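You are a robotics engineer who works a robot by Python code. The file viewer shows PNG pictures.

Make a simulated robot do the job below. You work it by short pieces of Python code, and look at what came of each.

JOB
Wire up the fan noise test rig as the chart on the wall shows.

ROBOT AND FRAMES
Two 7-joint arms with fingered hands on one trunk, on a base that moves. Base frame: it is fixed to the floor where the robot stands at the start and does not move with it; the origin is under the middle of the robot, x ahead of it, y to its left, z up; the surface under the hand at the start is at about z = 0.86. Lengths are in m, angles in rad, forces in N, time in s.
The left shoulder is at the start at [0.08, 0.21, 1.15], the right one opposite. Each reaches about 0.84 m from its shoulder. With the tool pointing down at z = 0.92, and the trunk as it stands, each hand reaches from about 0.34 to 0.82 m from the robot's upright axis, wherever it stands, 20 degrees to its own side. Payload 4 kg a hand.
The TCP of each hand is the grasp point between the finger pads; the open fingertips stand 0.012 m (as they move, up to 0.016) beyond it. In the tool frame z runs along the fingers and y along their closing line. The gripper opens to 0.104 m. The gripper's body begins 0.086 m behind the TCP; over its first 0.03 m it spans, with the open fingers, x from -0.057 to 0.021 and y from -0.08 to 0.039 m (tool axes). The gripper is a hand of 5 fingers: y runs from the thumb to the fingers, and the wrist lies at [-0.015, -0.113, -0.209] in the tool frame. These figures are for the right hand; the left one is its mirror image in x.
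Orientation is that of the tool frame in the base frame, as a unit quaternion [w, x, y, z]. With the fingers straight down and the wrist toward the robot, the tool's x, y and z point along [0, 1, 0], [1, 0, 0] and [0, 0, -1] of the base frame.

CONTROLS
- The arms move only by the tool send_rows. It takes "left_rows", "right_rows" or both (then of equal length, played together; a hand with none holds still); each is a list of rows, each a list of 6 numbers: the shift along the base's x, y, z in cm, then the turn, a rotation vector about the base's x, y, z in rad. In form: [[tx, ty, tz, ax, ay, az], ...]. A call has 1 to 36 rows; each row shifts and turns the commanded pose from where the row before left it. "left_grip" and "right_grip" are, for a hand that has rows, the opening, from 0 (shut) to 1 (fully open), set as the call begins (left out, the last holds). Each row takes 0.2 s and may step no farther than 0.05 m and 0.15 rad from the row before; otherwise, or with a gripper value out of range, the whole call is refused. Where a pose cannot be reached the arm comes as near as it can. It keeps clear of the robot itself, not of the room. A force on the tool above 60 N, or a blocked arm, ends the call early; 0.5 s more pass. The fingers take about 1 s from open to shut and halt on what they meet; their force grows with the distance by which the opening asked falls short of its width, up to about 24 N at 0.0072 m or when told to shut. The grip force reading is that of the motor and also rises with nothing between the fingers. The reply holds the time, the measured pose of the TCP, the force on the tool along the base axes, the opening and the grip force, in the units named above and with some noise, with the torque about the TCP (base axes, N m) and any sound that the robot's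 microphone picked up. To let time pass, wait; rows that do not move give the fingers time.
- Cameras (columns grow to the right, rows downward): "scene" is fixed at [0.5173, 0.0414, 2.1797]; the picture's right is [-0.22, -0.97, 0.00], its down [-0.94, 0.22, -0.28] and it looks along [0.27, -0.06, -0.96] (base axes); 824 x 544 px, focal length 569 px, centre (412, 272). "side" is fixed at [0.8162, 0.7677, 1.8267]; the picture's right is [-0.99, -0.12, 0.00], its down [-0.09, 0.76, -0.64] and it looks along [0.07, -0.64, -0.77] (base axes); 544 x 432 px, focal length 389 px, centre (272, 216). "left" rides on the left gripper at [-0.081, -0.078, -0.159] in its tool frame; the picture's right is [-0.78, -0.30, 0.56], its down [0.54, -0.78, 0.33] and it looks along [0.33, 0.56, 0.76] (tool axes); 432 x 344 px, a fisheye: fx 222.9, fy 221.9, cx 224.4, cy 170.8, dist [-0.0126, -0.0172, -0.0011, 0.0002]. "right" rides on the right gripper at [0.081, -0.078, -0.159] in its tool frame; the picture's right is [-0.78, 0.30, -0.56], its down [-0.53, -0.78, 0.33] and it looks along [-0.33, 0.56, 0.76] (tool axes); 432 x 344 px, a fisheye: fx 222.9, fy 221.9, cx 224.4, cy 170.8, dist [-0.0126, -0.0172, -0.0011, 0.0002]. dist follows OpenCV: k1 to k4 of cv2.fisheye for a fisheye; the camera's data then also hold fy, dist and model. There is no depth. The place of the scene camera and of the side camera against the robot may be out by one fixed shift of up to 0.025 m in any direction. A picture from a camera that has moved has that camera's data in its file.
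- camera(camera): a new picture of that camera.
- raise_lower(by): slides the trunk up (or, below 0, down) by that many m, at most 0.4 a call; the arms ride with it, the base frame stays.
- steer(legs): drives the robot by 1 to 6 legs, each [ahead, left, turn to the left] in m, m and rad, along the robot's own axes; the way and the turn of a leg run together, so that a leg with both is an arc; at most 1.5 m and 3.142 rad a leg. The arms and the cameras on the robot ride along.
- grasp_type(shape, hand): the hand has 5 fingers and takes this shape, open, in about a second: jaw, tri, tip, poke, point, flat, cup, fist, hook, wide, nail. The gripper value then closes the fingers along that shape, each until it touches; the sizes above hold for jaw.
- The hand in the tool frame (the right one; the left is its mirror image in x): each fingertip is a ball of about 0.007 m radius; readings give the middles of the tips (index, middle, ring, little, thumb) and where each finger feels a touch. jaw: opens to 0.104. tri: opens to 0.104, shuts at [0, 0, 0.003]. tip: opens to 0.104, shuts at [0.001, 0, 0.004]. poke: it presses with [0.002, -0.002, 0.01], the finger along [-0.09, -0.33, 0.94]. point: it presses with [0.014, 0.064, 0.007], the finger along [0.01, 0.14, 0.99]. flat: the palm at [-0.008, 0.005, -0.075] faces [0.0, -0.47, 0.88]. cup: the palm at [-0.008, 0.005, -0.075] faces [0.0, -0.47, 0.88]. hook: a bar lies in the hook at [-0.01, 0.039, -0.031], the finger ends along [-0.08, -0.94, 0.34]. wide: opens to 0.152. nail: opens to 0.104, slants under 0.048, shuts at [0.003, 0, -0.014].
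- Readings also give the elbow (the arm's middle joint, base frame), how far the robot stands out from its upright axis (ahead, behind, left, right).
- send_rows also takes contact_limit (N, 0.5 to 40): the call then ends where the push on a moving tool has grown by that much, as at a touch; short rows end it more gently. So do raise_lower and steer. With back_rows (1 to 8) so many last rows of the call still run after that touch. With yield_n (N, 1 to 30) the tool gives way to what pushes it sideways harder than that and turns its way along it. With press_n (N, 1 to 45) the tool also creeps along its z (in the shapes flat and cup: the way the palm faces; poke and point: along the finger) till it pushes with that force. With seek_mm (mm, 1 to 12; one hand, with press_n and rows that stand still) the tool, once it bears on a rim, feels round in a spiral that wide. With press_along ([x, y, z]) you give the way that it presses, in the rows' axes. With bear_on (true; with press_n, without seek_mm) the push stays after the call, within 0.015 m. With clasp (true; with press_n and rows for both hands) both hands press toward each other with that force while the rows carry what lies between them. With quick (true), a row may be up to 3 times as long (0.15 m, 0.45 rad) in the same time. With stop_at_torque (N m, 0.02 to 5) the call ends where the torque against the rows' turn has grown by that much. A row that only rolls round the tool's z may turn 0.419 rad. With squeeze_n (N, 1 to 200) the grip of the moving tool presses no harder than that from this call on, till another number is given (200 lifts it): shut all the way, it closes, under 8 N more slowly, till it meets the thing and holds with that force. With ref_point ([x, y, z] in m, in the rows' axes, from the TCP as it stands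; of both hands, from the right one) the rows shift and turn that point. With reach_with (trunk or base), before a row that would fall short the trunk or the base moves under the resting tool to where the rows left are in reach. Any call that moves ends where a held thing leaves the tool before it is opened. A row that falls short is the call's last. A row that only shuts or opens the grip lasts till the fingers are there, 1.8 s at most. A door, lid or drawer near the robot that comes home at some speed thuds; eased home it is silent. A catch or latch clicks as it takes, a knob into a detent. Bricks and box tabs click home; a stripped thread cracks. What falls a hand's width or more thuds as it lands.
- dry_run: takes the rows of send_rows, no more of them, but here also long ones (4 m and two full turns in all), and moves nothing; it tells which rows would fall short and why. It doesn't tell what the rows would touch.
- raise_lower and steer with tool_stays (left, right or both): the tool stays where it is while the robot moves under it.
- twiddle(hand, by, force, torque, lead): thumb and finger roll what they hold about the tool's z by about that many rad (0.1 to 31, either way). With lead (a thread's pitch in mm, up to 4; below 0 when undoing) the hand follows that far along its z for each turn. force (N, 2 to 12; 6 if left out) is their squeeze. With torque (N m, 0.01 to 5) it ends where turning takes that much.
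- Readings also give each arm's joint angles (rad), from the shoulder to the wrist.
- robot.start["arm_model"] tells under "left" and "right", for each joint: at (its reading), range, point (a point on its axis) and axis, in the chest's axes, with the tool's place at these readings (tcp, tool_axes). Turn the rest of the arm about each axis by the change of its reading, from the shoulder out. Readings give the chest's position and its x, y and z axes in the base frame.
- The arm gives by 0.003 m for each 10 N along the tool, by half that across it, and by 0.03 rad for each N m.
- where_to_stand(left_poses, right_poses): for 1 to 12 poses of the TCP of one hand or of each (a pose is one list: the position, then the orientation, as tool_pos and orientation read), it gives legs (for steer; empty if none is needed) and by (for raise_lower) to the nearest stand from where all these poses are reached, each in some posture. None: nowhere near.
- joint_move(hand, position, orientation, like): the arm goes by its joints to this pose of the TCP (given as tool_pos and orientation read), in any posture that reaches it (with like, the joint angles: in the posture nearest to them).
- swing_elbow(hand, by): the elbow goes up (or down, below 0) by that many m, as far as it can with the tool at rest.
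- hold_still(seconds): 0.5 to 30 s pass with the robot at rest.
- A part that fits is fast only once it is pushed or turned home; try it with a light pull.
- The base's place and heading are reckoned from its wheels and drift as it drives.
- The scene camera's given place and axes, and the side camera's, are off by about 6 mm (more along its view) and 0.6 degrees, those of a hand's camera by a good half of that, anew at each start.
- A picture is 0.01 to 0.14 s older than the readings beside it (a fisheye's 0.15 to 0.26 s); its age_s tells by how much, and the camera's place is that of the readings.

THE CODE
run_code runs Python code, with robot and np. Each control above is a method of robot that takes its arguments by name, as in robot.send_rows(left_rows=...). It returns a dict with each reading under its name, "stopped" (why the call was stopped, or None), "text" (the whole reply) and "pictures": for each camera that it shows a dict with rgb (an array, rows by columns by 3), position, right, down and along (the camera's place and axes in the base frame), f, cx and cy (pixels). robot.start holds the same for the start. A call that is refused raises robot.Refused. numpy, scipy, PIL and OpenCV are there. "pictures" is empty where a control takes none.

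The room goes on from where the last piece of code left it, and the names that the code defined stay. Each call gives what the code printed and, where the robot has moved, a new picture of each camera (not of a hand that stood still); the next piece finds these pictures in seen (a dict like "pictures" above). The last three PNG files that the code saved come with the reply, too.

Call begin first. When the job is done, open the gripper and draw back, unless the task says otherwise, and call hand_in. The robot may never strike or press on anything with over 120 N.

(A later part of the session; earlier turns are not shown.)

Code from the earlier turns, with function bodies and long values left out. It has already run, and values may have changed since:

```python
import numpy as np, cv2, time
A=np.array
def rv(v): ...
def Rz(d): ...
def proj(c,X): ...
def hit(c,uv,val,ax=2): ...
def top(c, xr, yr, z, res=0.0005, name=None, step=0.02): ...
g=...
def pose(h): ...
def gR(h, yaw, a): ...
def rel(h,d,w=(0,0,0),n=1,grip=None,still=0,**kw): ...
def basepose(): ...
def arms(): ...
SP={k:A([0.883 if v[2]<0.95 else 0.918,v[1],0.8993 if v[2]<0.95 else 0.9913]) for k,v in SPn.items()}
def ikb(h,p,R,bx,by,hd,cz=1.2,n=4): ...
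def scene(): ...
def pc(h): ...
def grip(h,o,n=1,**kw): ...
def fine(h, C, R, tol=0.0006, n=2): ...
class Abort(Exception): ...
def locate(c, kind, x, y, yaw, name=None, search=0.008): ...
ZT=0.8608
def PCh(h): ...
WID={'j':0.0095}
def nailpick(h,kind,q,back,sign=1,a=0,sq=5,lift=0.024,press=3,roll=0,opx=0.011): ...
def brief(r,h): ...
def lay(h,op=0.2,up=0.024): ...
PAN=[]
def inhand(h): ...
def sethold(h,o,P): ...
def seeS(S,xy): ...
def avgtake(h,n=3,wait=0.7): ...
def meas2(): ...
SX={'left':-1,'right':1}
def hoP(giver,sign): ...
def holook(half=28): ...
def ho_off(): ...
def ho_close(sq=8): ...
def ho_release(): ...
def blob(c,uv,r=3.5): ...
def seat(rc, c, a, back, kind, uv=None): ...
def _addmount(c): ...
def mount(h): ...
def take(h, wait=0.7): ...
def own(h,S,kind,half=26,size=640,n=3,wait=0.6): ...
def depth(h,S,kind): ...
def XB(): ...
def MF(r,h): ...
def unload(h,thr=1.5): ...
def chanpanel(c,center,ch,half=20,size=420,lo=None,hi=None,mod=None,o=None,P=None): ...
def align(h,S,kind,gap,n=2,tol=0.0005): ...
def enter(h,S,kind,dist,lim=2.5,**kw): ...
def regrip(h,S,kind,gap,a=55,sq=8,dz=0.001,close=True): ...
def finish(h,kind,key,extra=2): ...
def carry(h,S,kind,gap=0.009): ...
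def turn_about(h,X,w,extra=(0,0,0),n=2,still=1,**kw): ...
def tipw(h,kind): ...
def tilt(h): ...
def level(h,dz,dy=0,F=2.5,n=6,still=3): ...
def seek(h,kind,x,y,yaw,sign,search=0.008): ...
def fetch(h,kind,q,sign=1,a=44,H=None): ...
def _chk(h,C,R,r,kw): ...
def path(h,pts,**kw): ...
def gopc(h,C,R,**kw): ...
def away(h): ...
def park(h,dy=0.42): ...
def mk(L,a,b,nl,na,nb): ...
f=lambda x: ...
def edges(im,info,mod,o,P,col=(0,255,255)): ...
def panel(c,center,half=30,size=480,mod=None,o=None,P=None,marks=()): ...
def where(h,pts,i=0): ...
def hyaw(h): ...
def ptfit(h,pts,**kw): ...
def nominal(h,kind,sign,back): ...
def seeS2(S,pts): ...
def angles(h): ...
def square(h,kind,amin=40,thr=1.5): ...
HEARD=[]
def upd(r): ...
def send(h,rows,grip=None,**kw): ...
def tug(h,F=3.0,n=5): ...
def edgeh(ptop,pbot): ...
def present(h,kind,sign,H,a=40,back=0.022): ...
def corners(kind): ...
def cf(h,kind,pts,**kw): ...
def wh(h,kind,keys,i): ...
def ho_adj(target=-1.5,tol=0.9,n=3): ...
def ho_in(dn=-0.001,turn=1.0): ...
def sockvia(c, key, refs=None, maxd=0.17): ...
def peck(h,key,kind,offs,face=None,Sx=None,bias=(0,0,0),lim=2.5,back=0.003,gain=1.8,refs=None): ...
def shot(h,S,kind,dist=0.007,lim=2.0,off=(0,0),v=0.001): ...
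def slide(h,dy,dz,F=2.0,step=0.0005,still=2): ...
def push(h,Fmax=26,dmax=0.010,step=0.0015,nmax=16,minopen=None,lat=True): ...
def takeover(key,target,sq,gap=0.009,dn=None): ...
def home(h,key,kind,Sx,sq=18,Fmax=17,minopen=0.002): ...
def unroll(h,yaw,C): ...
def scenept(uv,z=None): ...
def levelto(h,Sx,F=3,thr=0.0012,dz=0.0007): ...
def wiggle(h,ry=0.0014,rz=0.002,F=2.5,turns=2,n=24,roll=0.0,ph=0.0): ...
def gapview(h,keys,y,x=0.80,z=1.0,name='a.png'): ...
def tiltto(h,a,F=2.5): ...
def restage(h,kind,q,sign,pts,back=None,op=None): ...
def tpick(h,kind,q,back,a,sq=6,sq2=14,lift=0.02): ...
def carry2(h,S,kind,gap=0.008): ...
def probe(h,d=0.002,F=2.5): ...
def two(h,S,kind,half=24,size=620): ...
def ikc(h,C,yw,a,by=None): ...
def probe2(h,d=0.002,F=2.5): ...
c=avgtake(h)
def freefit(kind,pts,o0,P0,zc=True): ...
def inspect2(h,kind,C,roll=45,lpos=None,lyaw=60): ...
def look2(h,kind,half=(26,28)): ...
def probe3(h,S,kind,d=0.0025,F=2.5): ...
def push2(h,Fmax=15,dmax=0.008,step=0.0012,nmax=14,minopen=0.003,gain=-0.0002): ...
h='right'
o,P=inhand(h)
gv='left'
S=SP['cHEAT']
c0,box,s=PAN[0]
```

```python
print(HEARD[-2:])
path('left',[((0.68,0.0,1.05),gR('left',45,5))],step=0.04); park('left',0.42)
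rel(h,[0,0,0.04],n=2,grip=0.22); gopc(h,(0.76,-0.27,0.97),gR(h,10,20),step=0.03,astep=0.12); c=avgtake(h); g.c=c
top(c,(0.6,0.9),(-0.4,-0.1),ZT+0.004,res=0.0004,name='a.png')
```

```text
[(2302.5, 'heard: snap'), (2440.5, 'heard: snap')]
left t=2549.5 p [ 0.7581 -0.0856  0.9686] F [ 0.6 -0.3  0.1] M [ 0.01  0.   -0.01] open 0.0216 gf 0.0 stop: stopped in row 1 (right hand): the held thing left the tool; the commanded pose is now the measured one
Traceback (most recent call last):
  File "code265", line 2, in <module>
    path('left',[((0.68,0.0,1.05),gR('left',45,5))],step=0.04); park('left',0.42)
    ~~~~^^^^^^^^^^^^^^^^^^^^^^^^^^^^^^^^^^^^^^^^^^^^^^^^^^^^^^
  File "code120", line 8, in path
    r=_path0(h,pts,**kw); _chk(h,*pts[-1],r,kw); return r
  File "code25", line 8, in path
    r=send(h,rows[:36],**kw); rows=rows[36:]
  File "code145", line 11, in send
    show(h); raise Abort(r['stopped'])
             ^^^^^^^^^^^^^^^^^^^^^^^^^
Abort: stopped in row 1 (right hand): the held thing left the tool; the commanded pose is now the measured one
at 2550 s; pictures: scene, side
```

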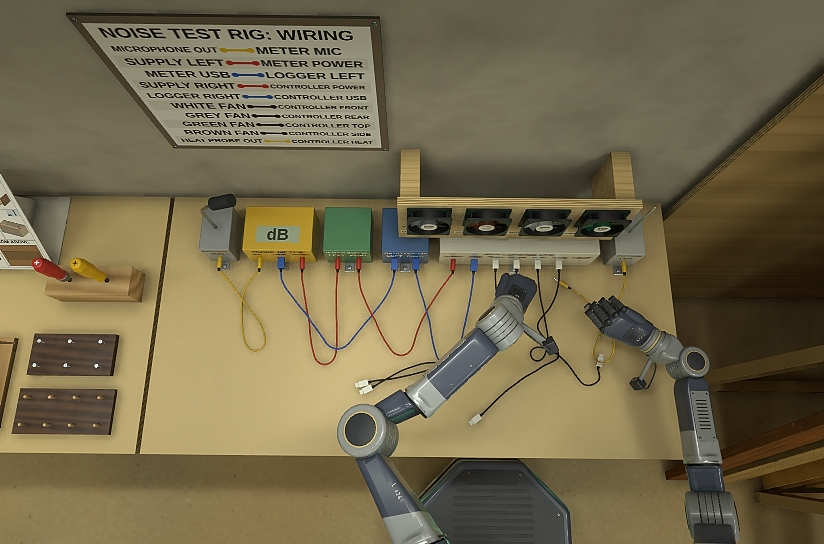

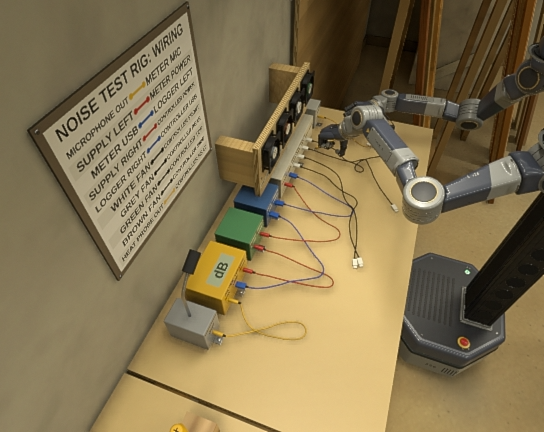

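```python
try: grip(h,0.22,2)
except Abort as e: print(e); grip(h,0.22,2)
path('left',[((0.68,0.0,1.05),gR('left',45,5))],step=0.04); park('left',0.42)
rel(h,[0,0,0.04],n=2); gopc(h,(0.77,-0.27,0.97),gR(h,10,25),step=0.03,astep=0.12); c=avgtake(h); g.c=c
top(c,(0.6,0.9),(-0.4,-0.1),ZT+0.004,res=0.0004,name='a.png')
```

```text
at 2560 s; pictures: scene, right, left, side, a.png
```

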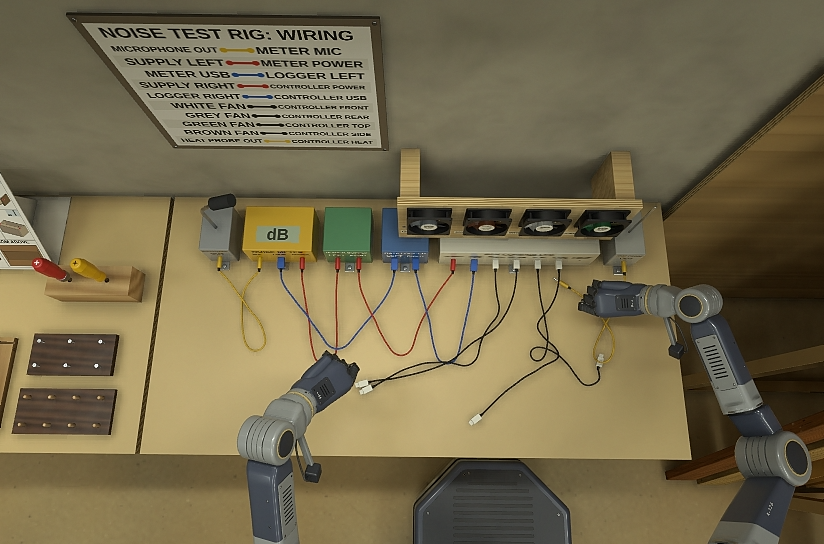

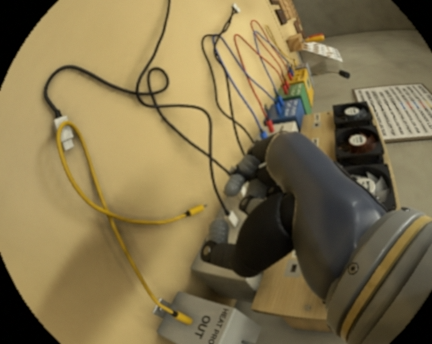

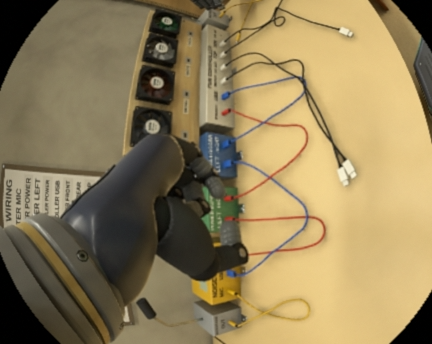

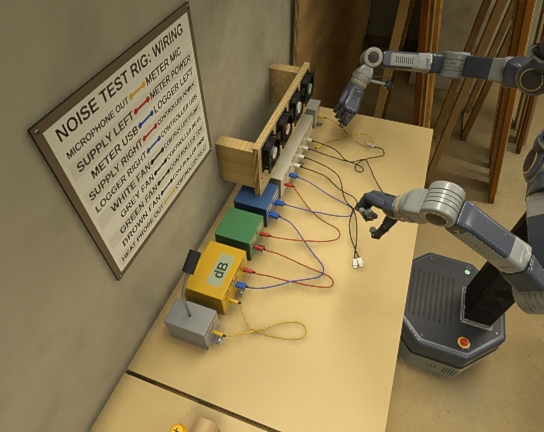

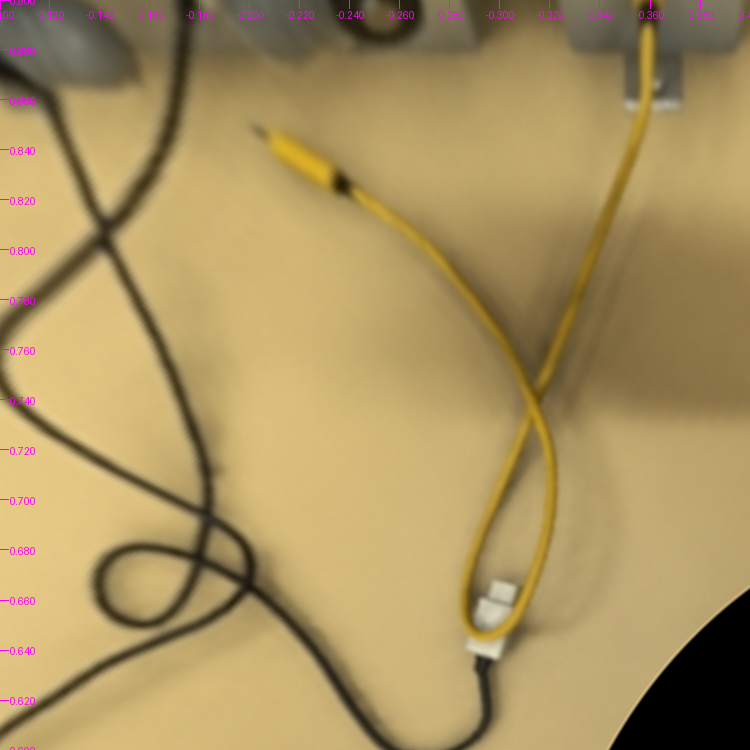

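```python
cR=g.c; gopc(h,(0.70,-0.36,1.05),gR(h,0,25),step=0.04); park('right',0.42)
h='left'; gopc(h,(0.66,-0.1,1.03),gR(h,35,20),step=0.04,astep=0.14); gopc(h,(0.80,-0.28,0.94),gR(h,35,25),step=0.03); cL=avgtake(h)
def cordpts(c,col='yellow'):
    a=c['rgb'].astype(float); 
    m=(a[...,0]-a[...,2]>0.62*a[...,0])&(a[...,0]>70) if col=='yellow' else a.max(2)<50
    v,u=np.nonzero(m); return np.stack([u,v],1).astype(float),m
def cordz(cs,X,Yr,col='yellow'):
    import cv2
    ms=[cv2.GaussianBlur(cordpts(c,col)[1].astype(np.float32),(0,0),1.2) for c in cs]; best=[]
    for y in np.arange(*Yr,0.0005):
        for z in np.arange(ZT+0.001,ZT+0.05,0.0005):
            s=1
            for c,m in zip(cs,ms):
                u,v=proj(c,A([X,y,z])); s*=cv2.getRectSubPix(m,(1,1),(float(u),float(v)))[0,0] if 0<u<431 and 0<v<343 else 0
            best.append((s,y,z))
    best.sort(reverse=True); B=A(best[:12]); return np.average(B,0,B[:,0]+1e-9).round(4)
for X,Yr in ((0.81,(-0.28,-0.24)),(0.80,(-0.29,-0.25)),(0.79,(-0.30,-0.26)),(0.775,(-0.31,-0.275))): print(X,cordz([cR,cL],X,Yr))
top(cL,(0.6,0.9),(-0.4,-0.1),ZT+0.004,res=0.0004,name='a.png')
```

```text
0.81 [ 0.7093 -0.2615  0.8624]
0.8 [ 0.8012 -0.2721  0.8625]
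0.79 [ 0.7846 -0.2817  0.8626]
0.775 [ 0.9028 -0.2939  0.8629]
at 2569 s; pictures: scene, right, left, side, a.png
```

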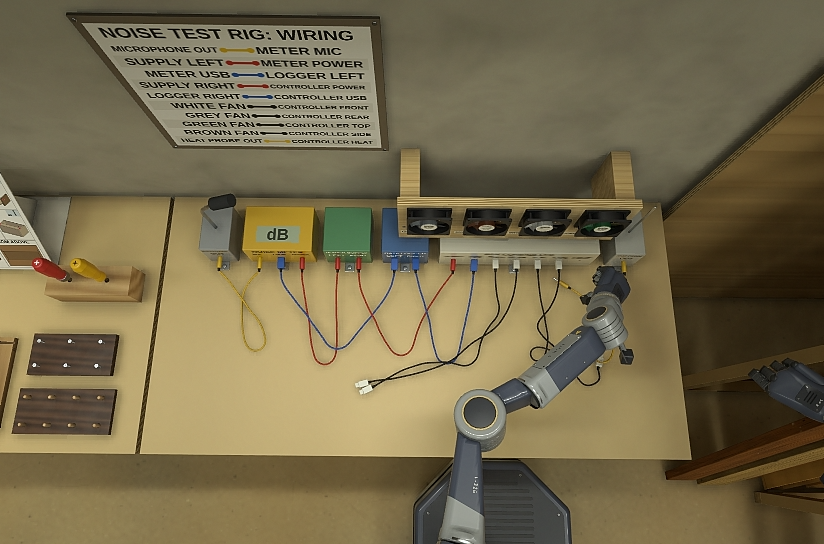

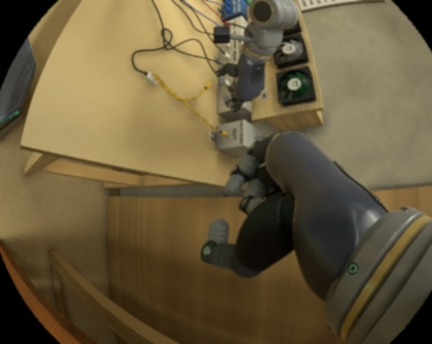

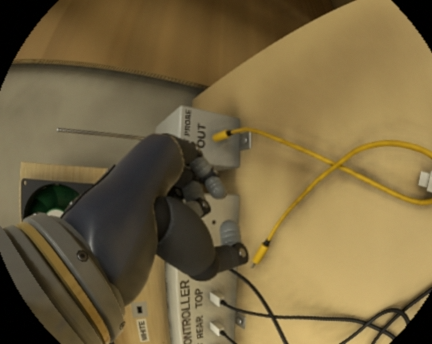

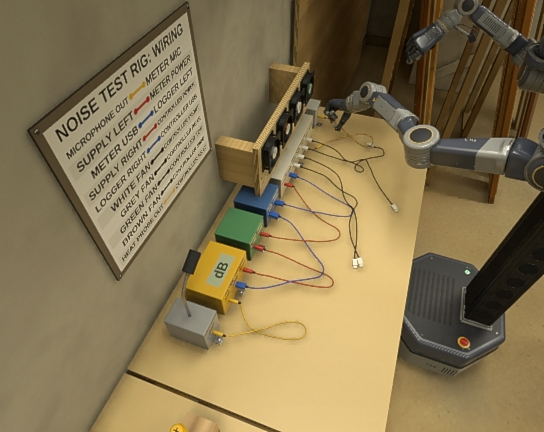

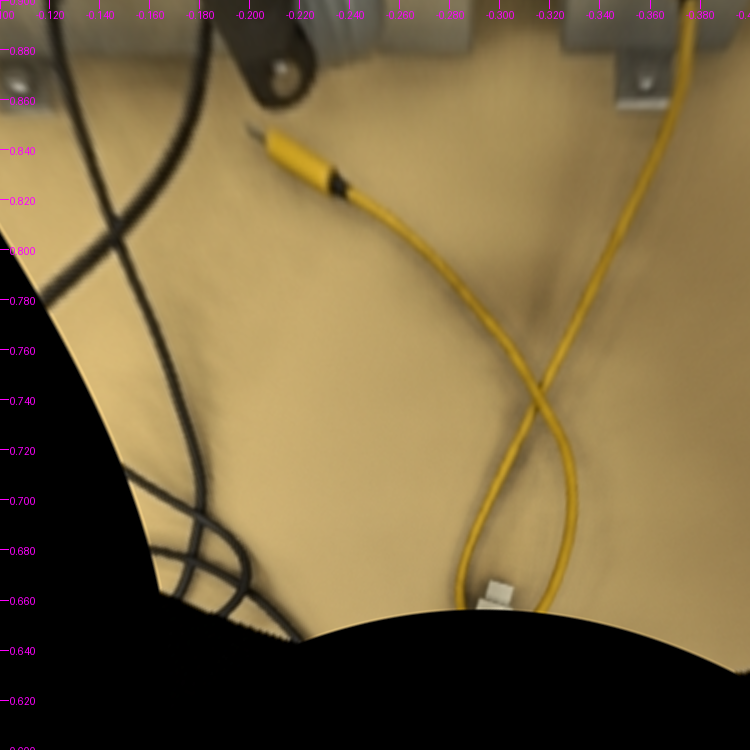

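```python
gopc(h,(0.745,-0.31,0.94),gR(h,5,10),step=0.03); cL2=avgtake(h)
for X,Yr in ((0.73,(-0.335,-0.312)),(0.715,(-0.34,-0.312)),(0.70,(-0.34,-0.31)),(0.685,(-0.34,-0.305)),(0.67,(-0.34,-0.30))): print(X,cordz([cR,cL,cL2],X,Yr),cordz([cR,cL2],X,Yr))
```

```text
0.73 [ 0.914  -0.3166  0.8773] [ 0.9436 -0.3159  0.8747]
0.715 [ 0.7759 -0.3222  0.8827] [ 0.847  -0.3224  0.8832]
0.7 [ 0.706  -0.3252  0.8841] [ 0.8144 -0.3232  0.8894]
0.685 [ 0.6803 -0.3243  0.887 ] [ 0.7887 -0.3248  0.8875]
0.67 [ 0.7033 -0.3207  0.8879] [ 0.819  -0.321   0.8888]
at 2572 s; pictures: scene, left, side
```

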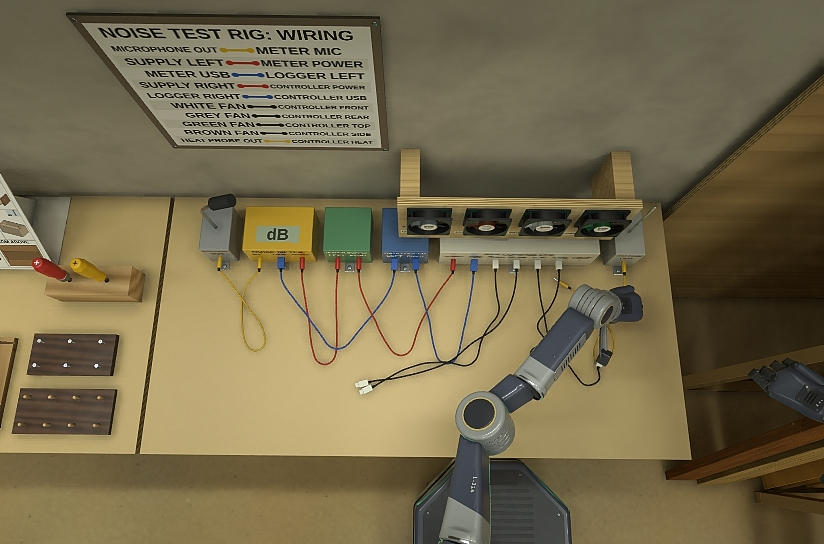

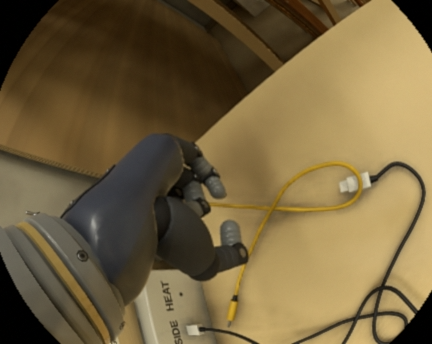

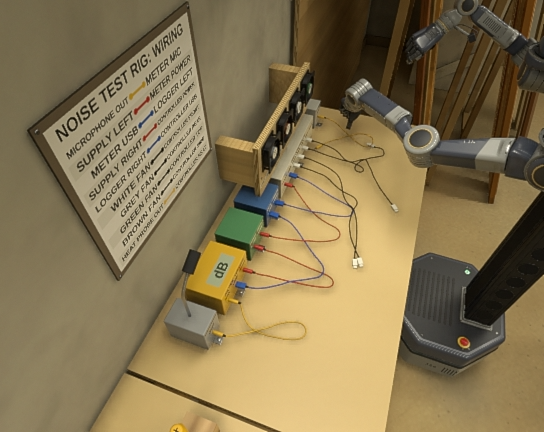

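```python
R=gR(h,0,15); C=A([0.70,-0.3250,0.8852])
gopc(h,C+[0,0,0.03],R,grip=0.2,step=0.02); gopc(h,C,R,step=0.008); fine(h,C,R)
r=grip(h,0,5,squeeze_n=5); brief(r,h)
path(h,[((0.68,-0.335,0.90),R),((0.60,-0.37,0.90),R)],step=0.01); brief(g.st,h); c=take(h)
top(scene(),(0.42,0.96),(-0.5,0.0),ZT+0.004,res=0.0007,name='a.png',step=0.05)
```

```text
tipz 0.8849 0.8876 open 0.0001 gf 5.4 F [-0.5  1.2  0.3] touch -
  tipz 0.8954 0.8981 open 0.0001 gf 5.0 F [ 0.   0.  -0.2] touch i[ -2.5   3.1 -11.2] t[ -3.1  -5.6 -14. ]
at 2583 s; pictures: scene, left, side, a.png
```

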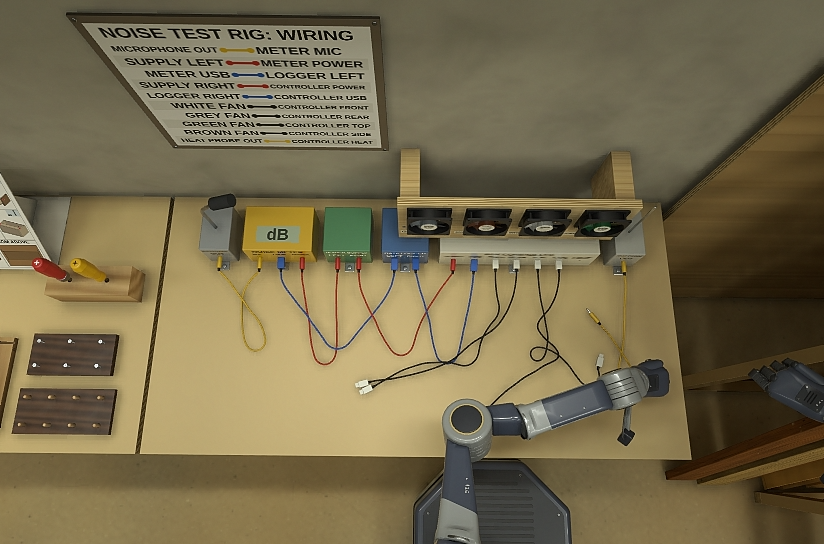

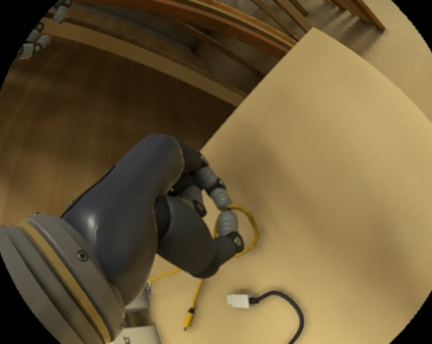

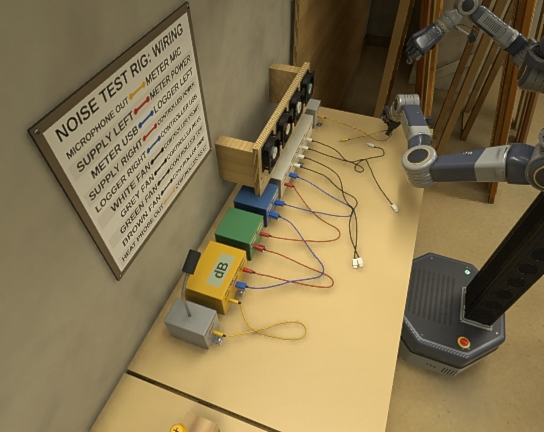

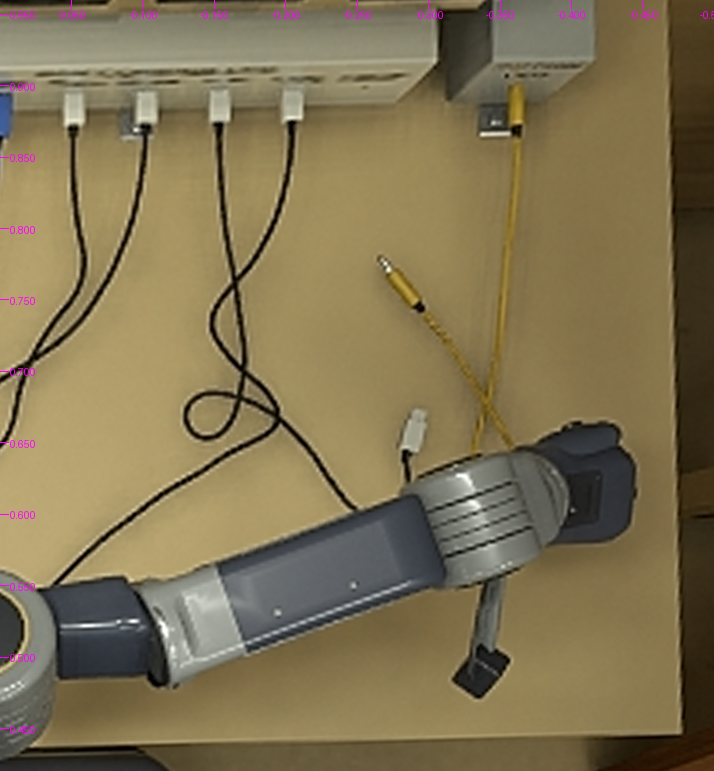

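```python
rel(h,[0,0,-0.018],n=2); grip(h,0.22,2); rel(h,[0,0,0.05],n=3)
path(h,[((0.6,-0.15,1.02),gR(h,20,10))],step=0.04); park('left',0.42)
h='right'
for C,yw,a in [((0.757,-0.283,0.868),38,10),((0.757,-0.283,0.868),38,20),((0.757,-0.283,0.868),38,0),((0.55,-0.38,0.868),-160,0)]: print(C,yw,a,ikb(h,A(C)-gR(h,yw,a)@PCh(h),gR(h,yw,a),0.141,-0.125,0,cz=1.216))
gopc(h,(0.70,-0.34,1.03),gR(h,10,25),step=0.04,astep=0.14); gopc(h,(0.775,-0.28,0.94),gR(h,25,18),step=0.03); c=avgtake(h); g.c=c
q=locate(c,'j',0.768,-0.277,38,'b.png',search=0.015); print(q); arms()
```

```text
(0.757, -0.283, 0.868) 38 10 (-0.07, array([ 0.02,  1.36, -0.92,  0.04,  1.49, -1.66, -2.46]), array([ 0.52, -0.37,  1.14]))
(0.757, -0.283, 0.868) 38 20 (0.32, array([ 0.21,  1.16, -0.59,  0.35,  1.22, -1.65, -2.38]), array([ 0.49, -0.41,  1.08]))
(0.757, -0.283, 0.868) 38 0 (-0.16, array([-0.11,  1.55, -0.57,  0.04,  1.05, -1.64, -2.48]), array([ 0.53, -0.32,  1.19]))
(0.55, -0.38, 0.868) -160 0 (0.15, array([ 1.72, -0.57, -1.59,  1.92, -1.1 , -1.44,  0.86]), array([ 0.23, -0.18,  0.96]))
plug front [ 0.7614 -0.2749] yaw 76.1 cost 9
[ 0.7614 -0.2749 76.0788]
left tcp [0.588 0.297 1.09 ] elbow [0.253 0.356 1.092] q [1.464, 1.178, -0.906, 1.67, 1.557, -1.576, -1.127]
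right tcp [ 0.781 -0.275  0.925] elbow [ 0.503 -0.454  1.133] q [0.356, 1.302, -1.216, 0.504, 1.843, -1.473, -2.042]
chest [ 0.141  -0.1253  1.2197] base [ 0.1607 -0.1255  0.1474]
at 2598 s; pictures: scene, right, left, side, b.png
```

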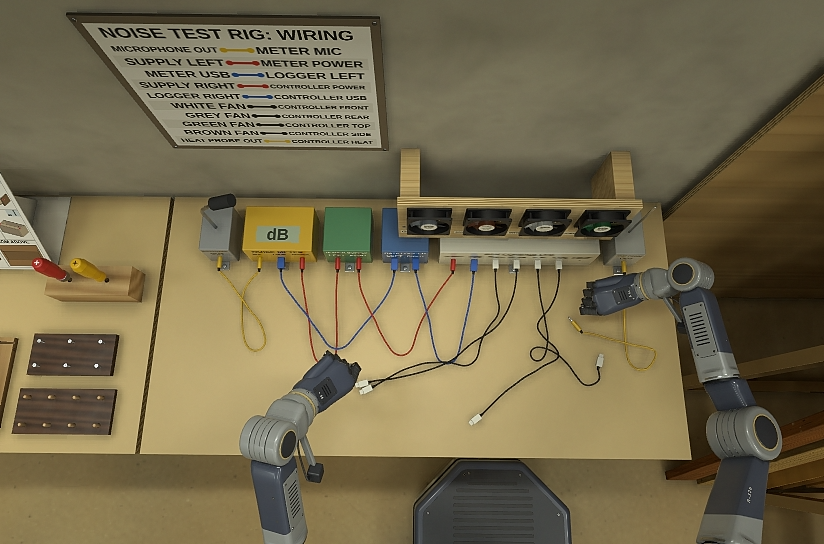

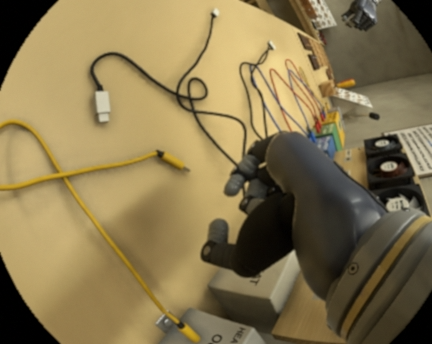

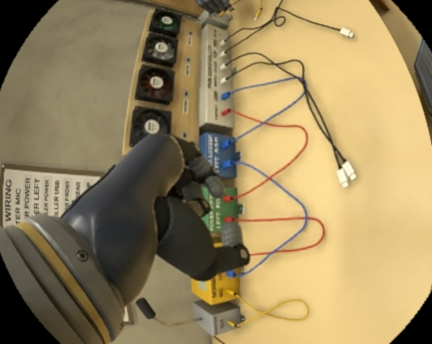

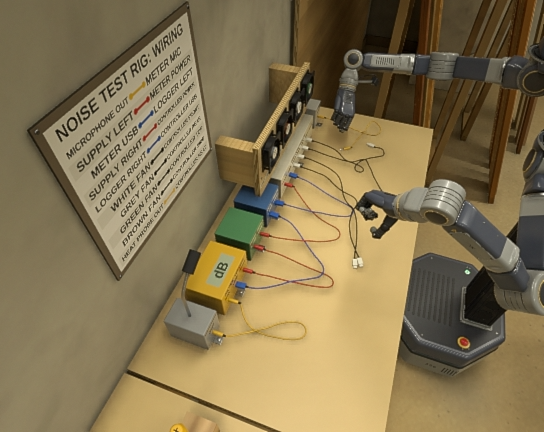

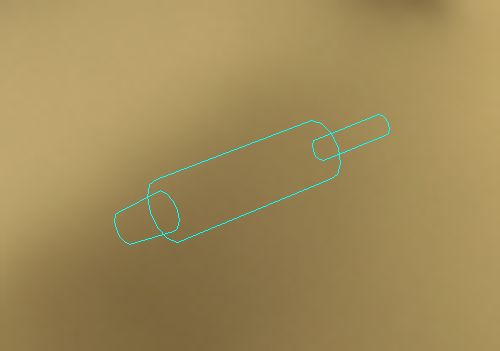

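```python
top(c,(0.6,0.86),(-0.42,-0.16),ZT+0.005,res=0.0004,name='a.png')
X=hit(c,A([183,166]),ZT+0.005); X2=hit(c,A([165,156]),ZT+0.005); yw=np.degrees(np.arctan2(*(X-X2)[1::-1])); print(X,X2,yw)
q=locate(c,'j',X[0],X[1],yw,'b.png',search=0.008); print(q)
```

```text
[ 0.7449 -0.2388  0.8658] [ 0.7249 -0.2552  0.8658] 39.41830805504294
plug front [ 0.7438 -0.2405] yaw 40.3 cost 211
[ 0.7438 -0.2405 40.2942]
at 2598 s; pictures: a.png, b.png
```

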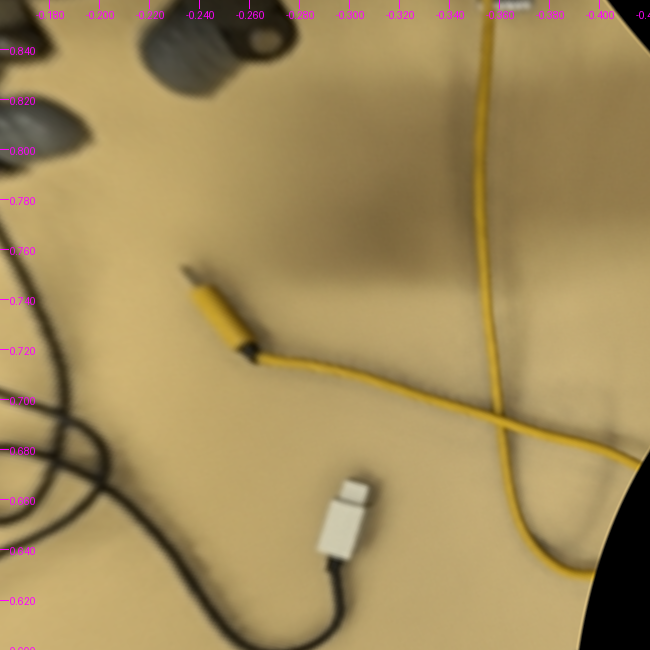

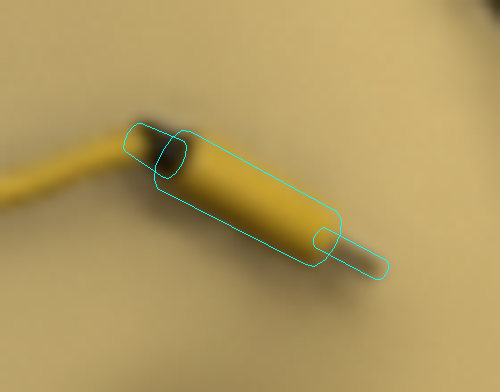

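```python
p=Rz(q[2])@A([1.,0,0]); C=A([q[0],q[1],ZT+0.0075])-0.0145*p
gopc(h,C+[0,0,0.05],gR(h,q[2],20),grip=(WID['j']+0.010)/0.104,step=0.025)
nailpick(h,'j',q,0.0145,sign=-1,a=20,lift=0.012,opx=0.010); r=grip(h,0,2,squeeze_n=7); brief(r,h)
path(h,[((x,y,z),gR(h,yw,a)) for x,y,z,yw,a in [(0.71,-0.26,0.92,15,20),(0.65,-0.30,0.95,-35,15),(0.58,-0.33,0.94,-95,8),(0.535,-0.33,0.905,-135,6),(0.53,-0.33,0.888,-140,6)]],step=0.014,astep=0.1); brief(g.st,h)
lay(h,op=(WID['j']+0.011)/0.104)
gopc(h,(0.56,-0.38,1.0),gR(h,-90,10),step=0.04,astep=0.14); park('right',0.42)
top(scene(),(0.42,0.96),(-0.5,0.0),ZT+0.004,res=0.0007,name='a.png',step=0.05)
```

```text
tipz 0.8690 0.8697 open 0.0197 gf 0.0 F [-0.8  0.7  3.5] touch i[ 6.1 11.8 -6.3]
  tipz 0.8672 0.8691 open 0.0057 gf 5.5 F [0.3 1.4 3.1] touch i[ 4.2  5.6 -8.8] t[  2.9  -5.8 -11.4]
  tipz 0.8785 0.8816 open 0.0051 gf 2.5 F [ 0.1  1.1 -0.1] touch i[  2.3   3.6 -11.4] t[  2.4  -6.5 -10.6]
  tipz 0.8783 0.8814 open 0.0051 gf 3.4 F [ 0.4 -0.6 -0.4] touch i[  1.8   3.2 -10.9] t[  1.7  -6.2 -11.3]
low elbow [ 0.2625 -0.4011  0.9244]
  tipz 0.8848 0.8873 open 0.0049 gf 3.4 F [-0.5 -0.  -0.1] touch i[ 1.1  2.9 -9. ] t[ 0.8 -5.7 -9.7]
lay at [ 0.5298 -0.3311  0.8697] True
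low elbow [ 0.3084 -0.4834  0.9624]
at 2629 s; pictures: scene, right, side, a.png
```

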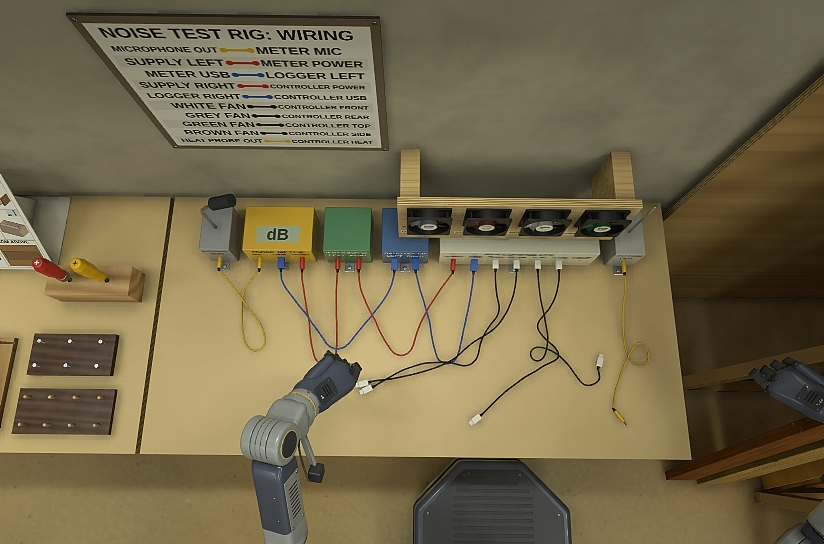

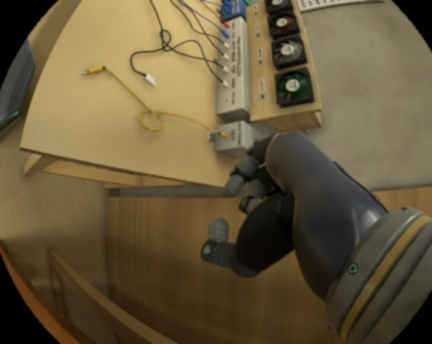

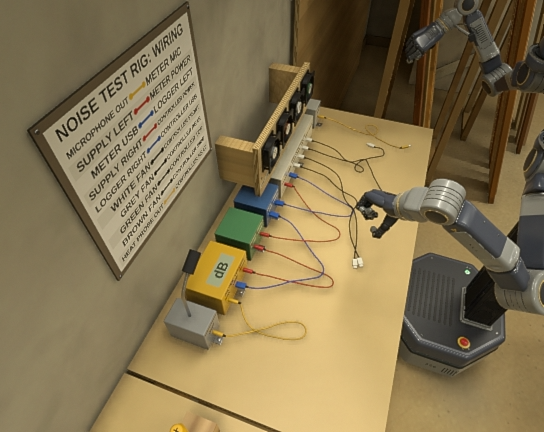

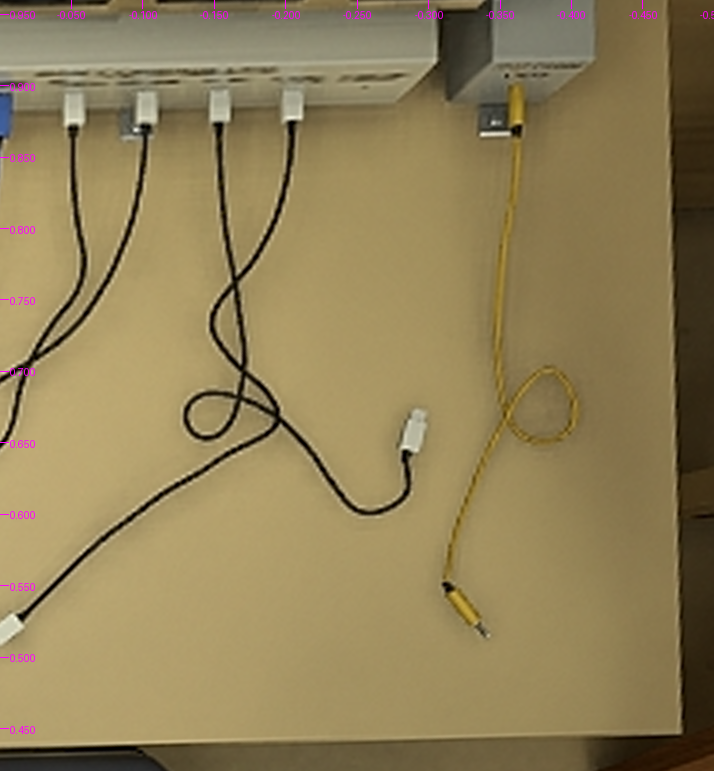

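```python
q=seek('left','j',0.523,-0.337,-143,1,search=0.012); print(q)
b=basepose(); fetch('left','j',q,a=44,H=(0.69,b[1]-0.06,1.03))
for i in range(len(PAN)): where('left',[0.013,0,-0.029,-0.0365],i)
```

```text
plug front [ 0.5146 -0.3401] yaw -143.9 cost 176
[   0.5146   -0.3401 -143.8895]
  tipz 0.8664 0.8659 open 0.0200 gf 0.1 F [-1.6 -0.7  3.8] touch i[-5.9 12.9 -6.8]
  tipz 0.8674 0.8680 open 0.0053 gf 4.8 F [1.5 0.4 2.5] touch i[ -4.9   5.8 -11.3] t[ -3.4  -6.2 -13.8]
  tipz 0.8882 0.8888 open 0.0048 gf 5.6 F [ 0.6 -0.2 -0.4] touch i[ -3.2   3.3 -12.3] t[ -2.9  -5.8 -13.3]
low elbow [0.3991 0.1156 0.96  ]
  tipz 1.0249 1.0393 open 0.0042 gf 8.0 F [ 1.3 -0.1  0.7] touch i[ -3.6   3.2 -11. ] t[ -2.8  -6.8 -13.1]
low elbow [ 0.3073 -0.4341  0.9394]
low elbow [ 0.2871 -0.3975  0.9263]
0.013 [369. 423.]
0 [333. 362.]
-0.029 [237. 201.]
-0.0365 [209. 153.]
0.013 [1108.  123.]
0 [977. 203.]
-0.029 [709. 362.]
-0.0365 [646. 398.]
at 2660 s; pictures: scene, right, left, side, b.png, a.png
```

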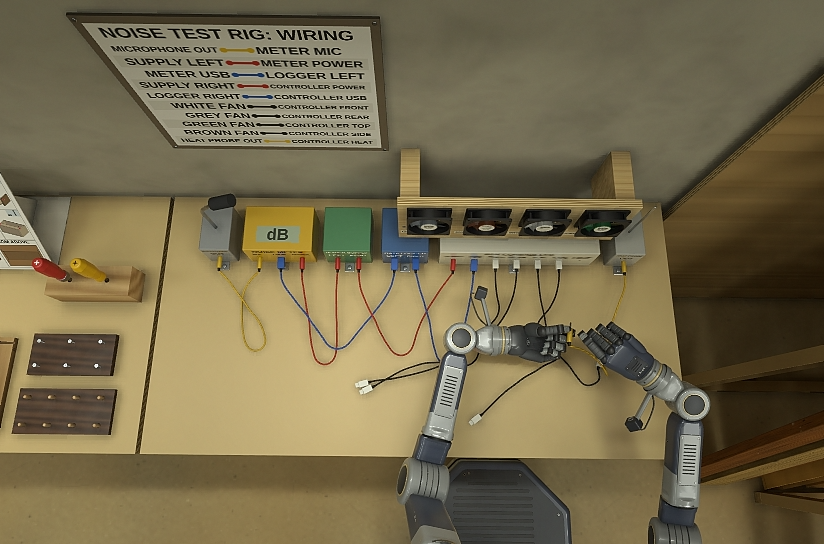

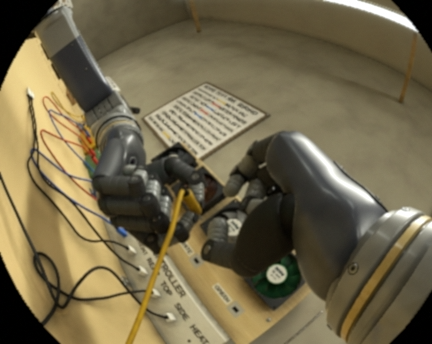

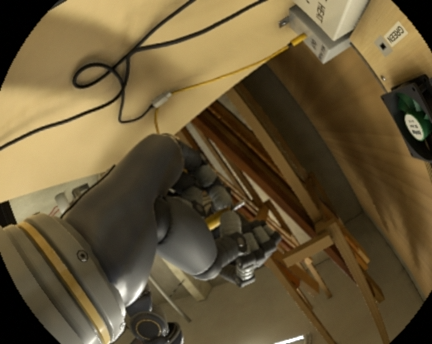

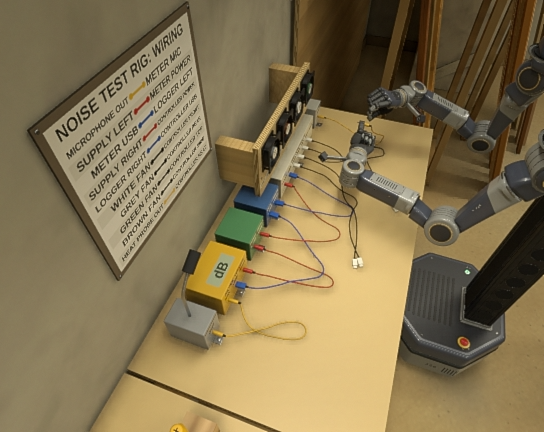

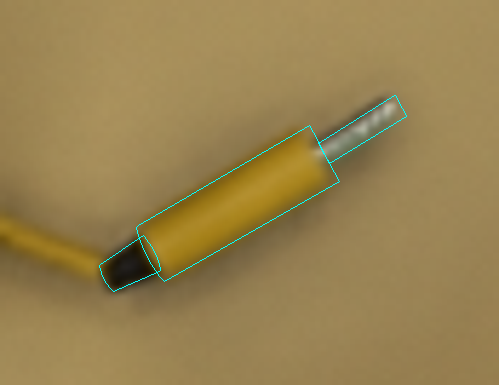

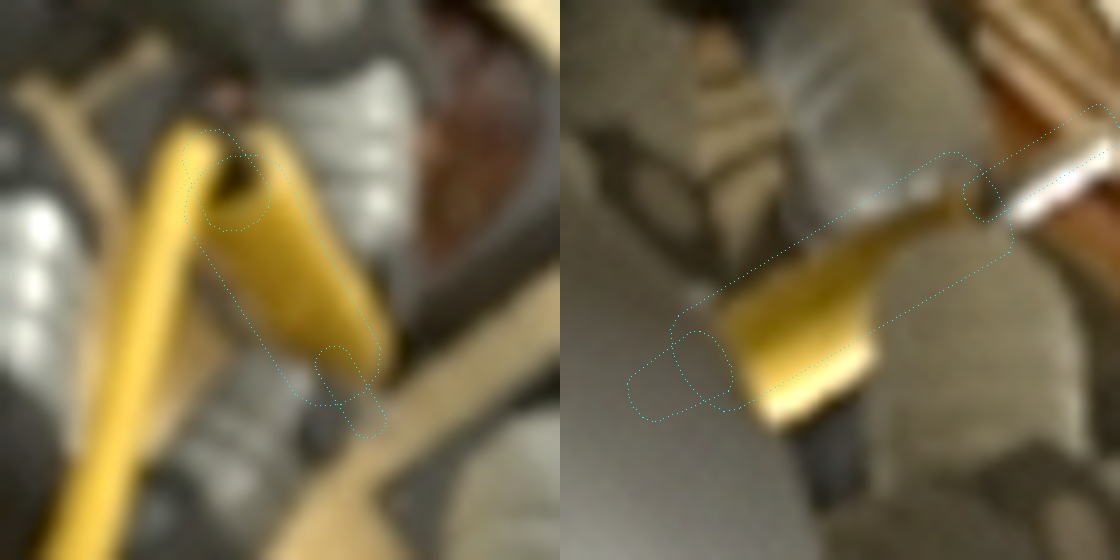

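```python
ptfit('left',[(-0.029,(242,182)),(0,(343,340)),(0,(994,230)),(0.011,(1108,152)),(-0.025,(752,372))],sp=(0.003,0.002,0.002))
o,P=inhand('left'); w=P[:,0]*np.radians(-6); sethold('left',o,rv(w)@P)
ho_in(dn=0.0003); print(seat('right',g.ho['cams'][0],44,0.022,'j'),ho_off()); brief(g.st,'left'); brief(g.st,'right')
for i in range(len(PAN)): where('left',[0.013,0,-0.029,-0.0365],i)
```

```text
pt fit shift [ 0.7  2.6 -0.3] pitch,yaw,roll [-1.5 -0.7  0. ] res px [ 0.1 -0.6 -0.   0.3 -0.1 -0.4 -0.1  0.5  0.2 -0.6]
low elbow [ 0.2887 -0.3961  0.9296]
low elbow [ 0.2849 -0.3902  0.924 ]
(array([ 0.1, -0.5]), array([223.5, 200.5])) [ 1.1 -1.6  0.5]
  tipz 1.0257 1.0404 open 0.0039 gf 5.7 F [ 1.6  1.5 -1.1] touch i[ -2.3   2.2 -11.4] t[ -2.5 -10.1 -13.9]
  tipz 1.0500 1.0222 open 0.0215 gf 0.0 F [-1.4 -1.3 -0.6] touch i[-2.9 21.2 -7.7]
0.013 [328. 415.]
0 [308. 356.]
-0.029 [251. 197.]
-0.0365 [234. 148.]
0.013 [1118.  125.]
0 [983. 206.]
-0.029 [708. 367.]
-0.0365 [643. 404.]
at 2664 s; pictures: scene, right, side, a.png
```

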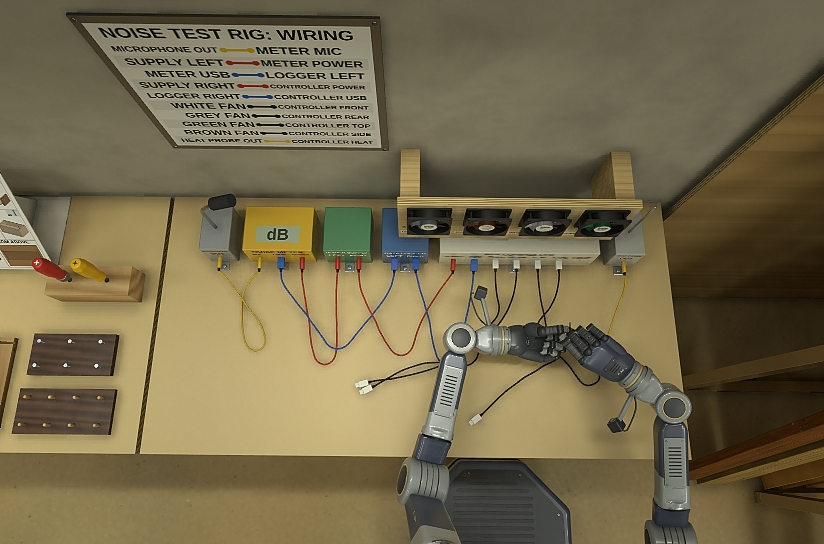

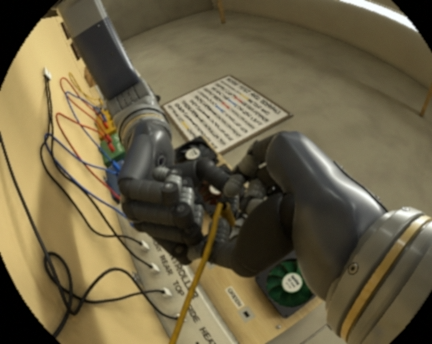

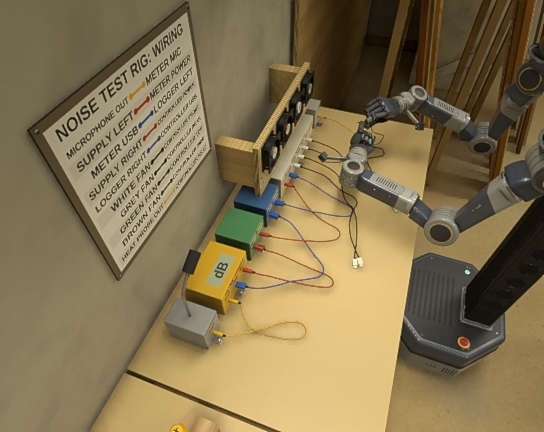

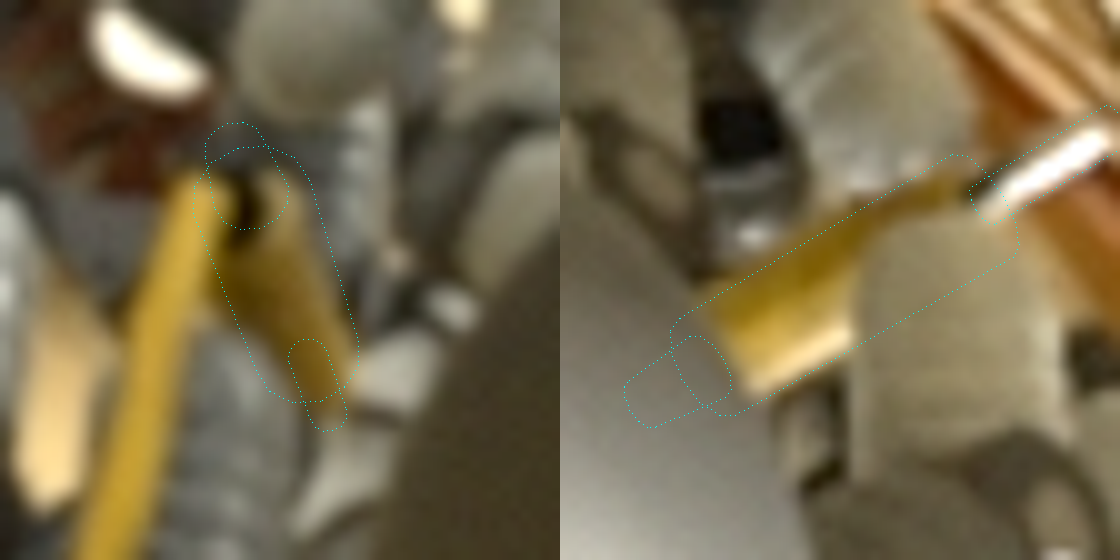

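```python
o,P=inhand('left'); w=P[:,0]*np.radians(5); X=o-0.022*P[:,0]
turn_about('right',X,w,extra=-0.0010*P[:,2]-0.0005*P[:,1]-0.001*P[:,0],n=3); sethold('left',o,rv(w)@P); g.ho['RR']=rv(w)@g.ho['RR']
holook(); brief(g.st,'left'); brief(g.st,'right'); print(ho_off()); ca=g.ho['cams'][0]
ho_close(8); holook(); brief(g.st,'left'); brief(g.st,'right')
```

```text
tipz 1.0247 1.0400 open 0.0038 gf 3.5 F [ 0.8 -0.5  0.2] touch i[ -1.6   2.8 -11.7] t[ -1.  -12.1 -13.3]
  tipz 1.0507 1.0208 open 0.0205 gf 0.0 F [-0.8 -0.5  0. ] touch i[-3.5 21.1 -7.9]
[ 3.8 -1.6  1.3]
  tipz 1.0379 1.0256 open 0.0001 gf 5.9 F [0.4 0.8 0.6] touch i[  1.7  -0.3 -15. ] t[  1.6  -8.2 -16. ]
  tipz 1.0262 1.0401 open 0.0031 gf 6.4 F [ 0.7 -0.   0.1] touch i[ -2.2   2.9 -10.1] t[ -1.9  -7.1 -11.5]
Traceback (most recent call last):
  File "code275", line 4, in <module>
    ho_close(8); holook(); brief(g.st,'left'); brief(g.st,'right')
    ~~~~~~~~^^^
Abort: no hold
at 2668 s; pictures: scene, right, side, a.png
```

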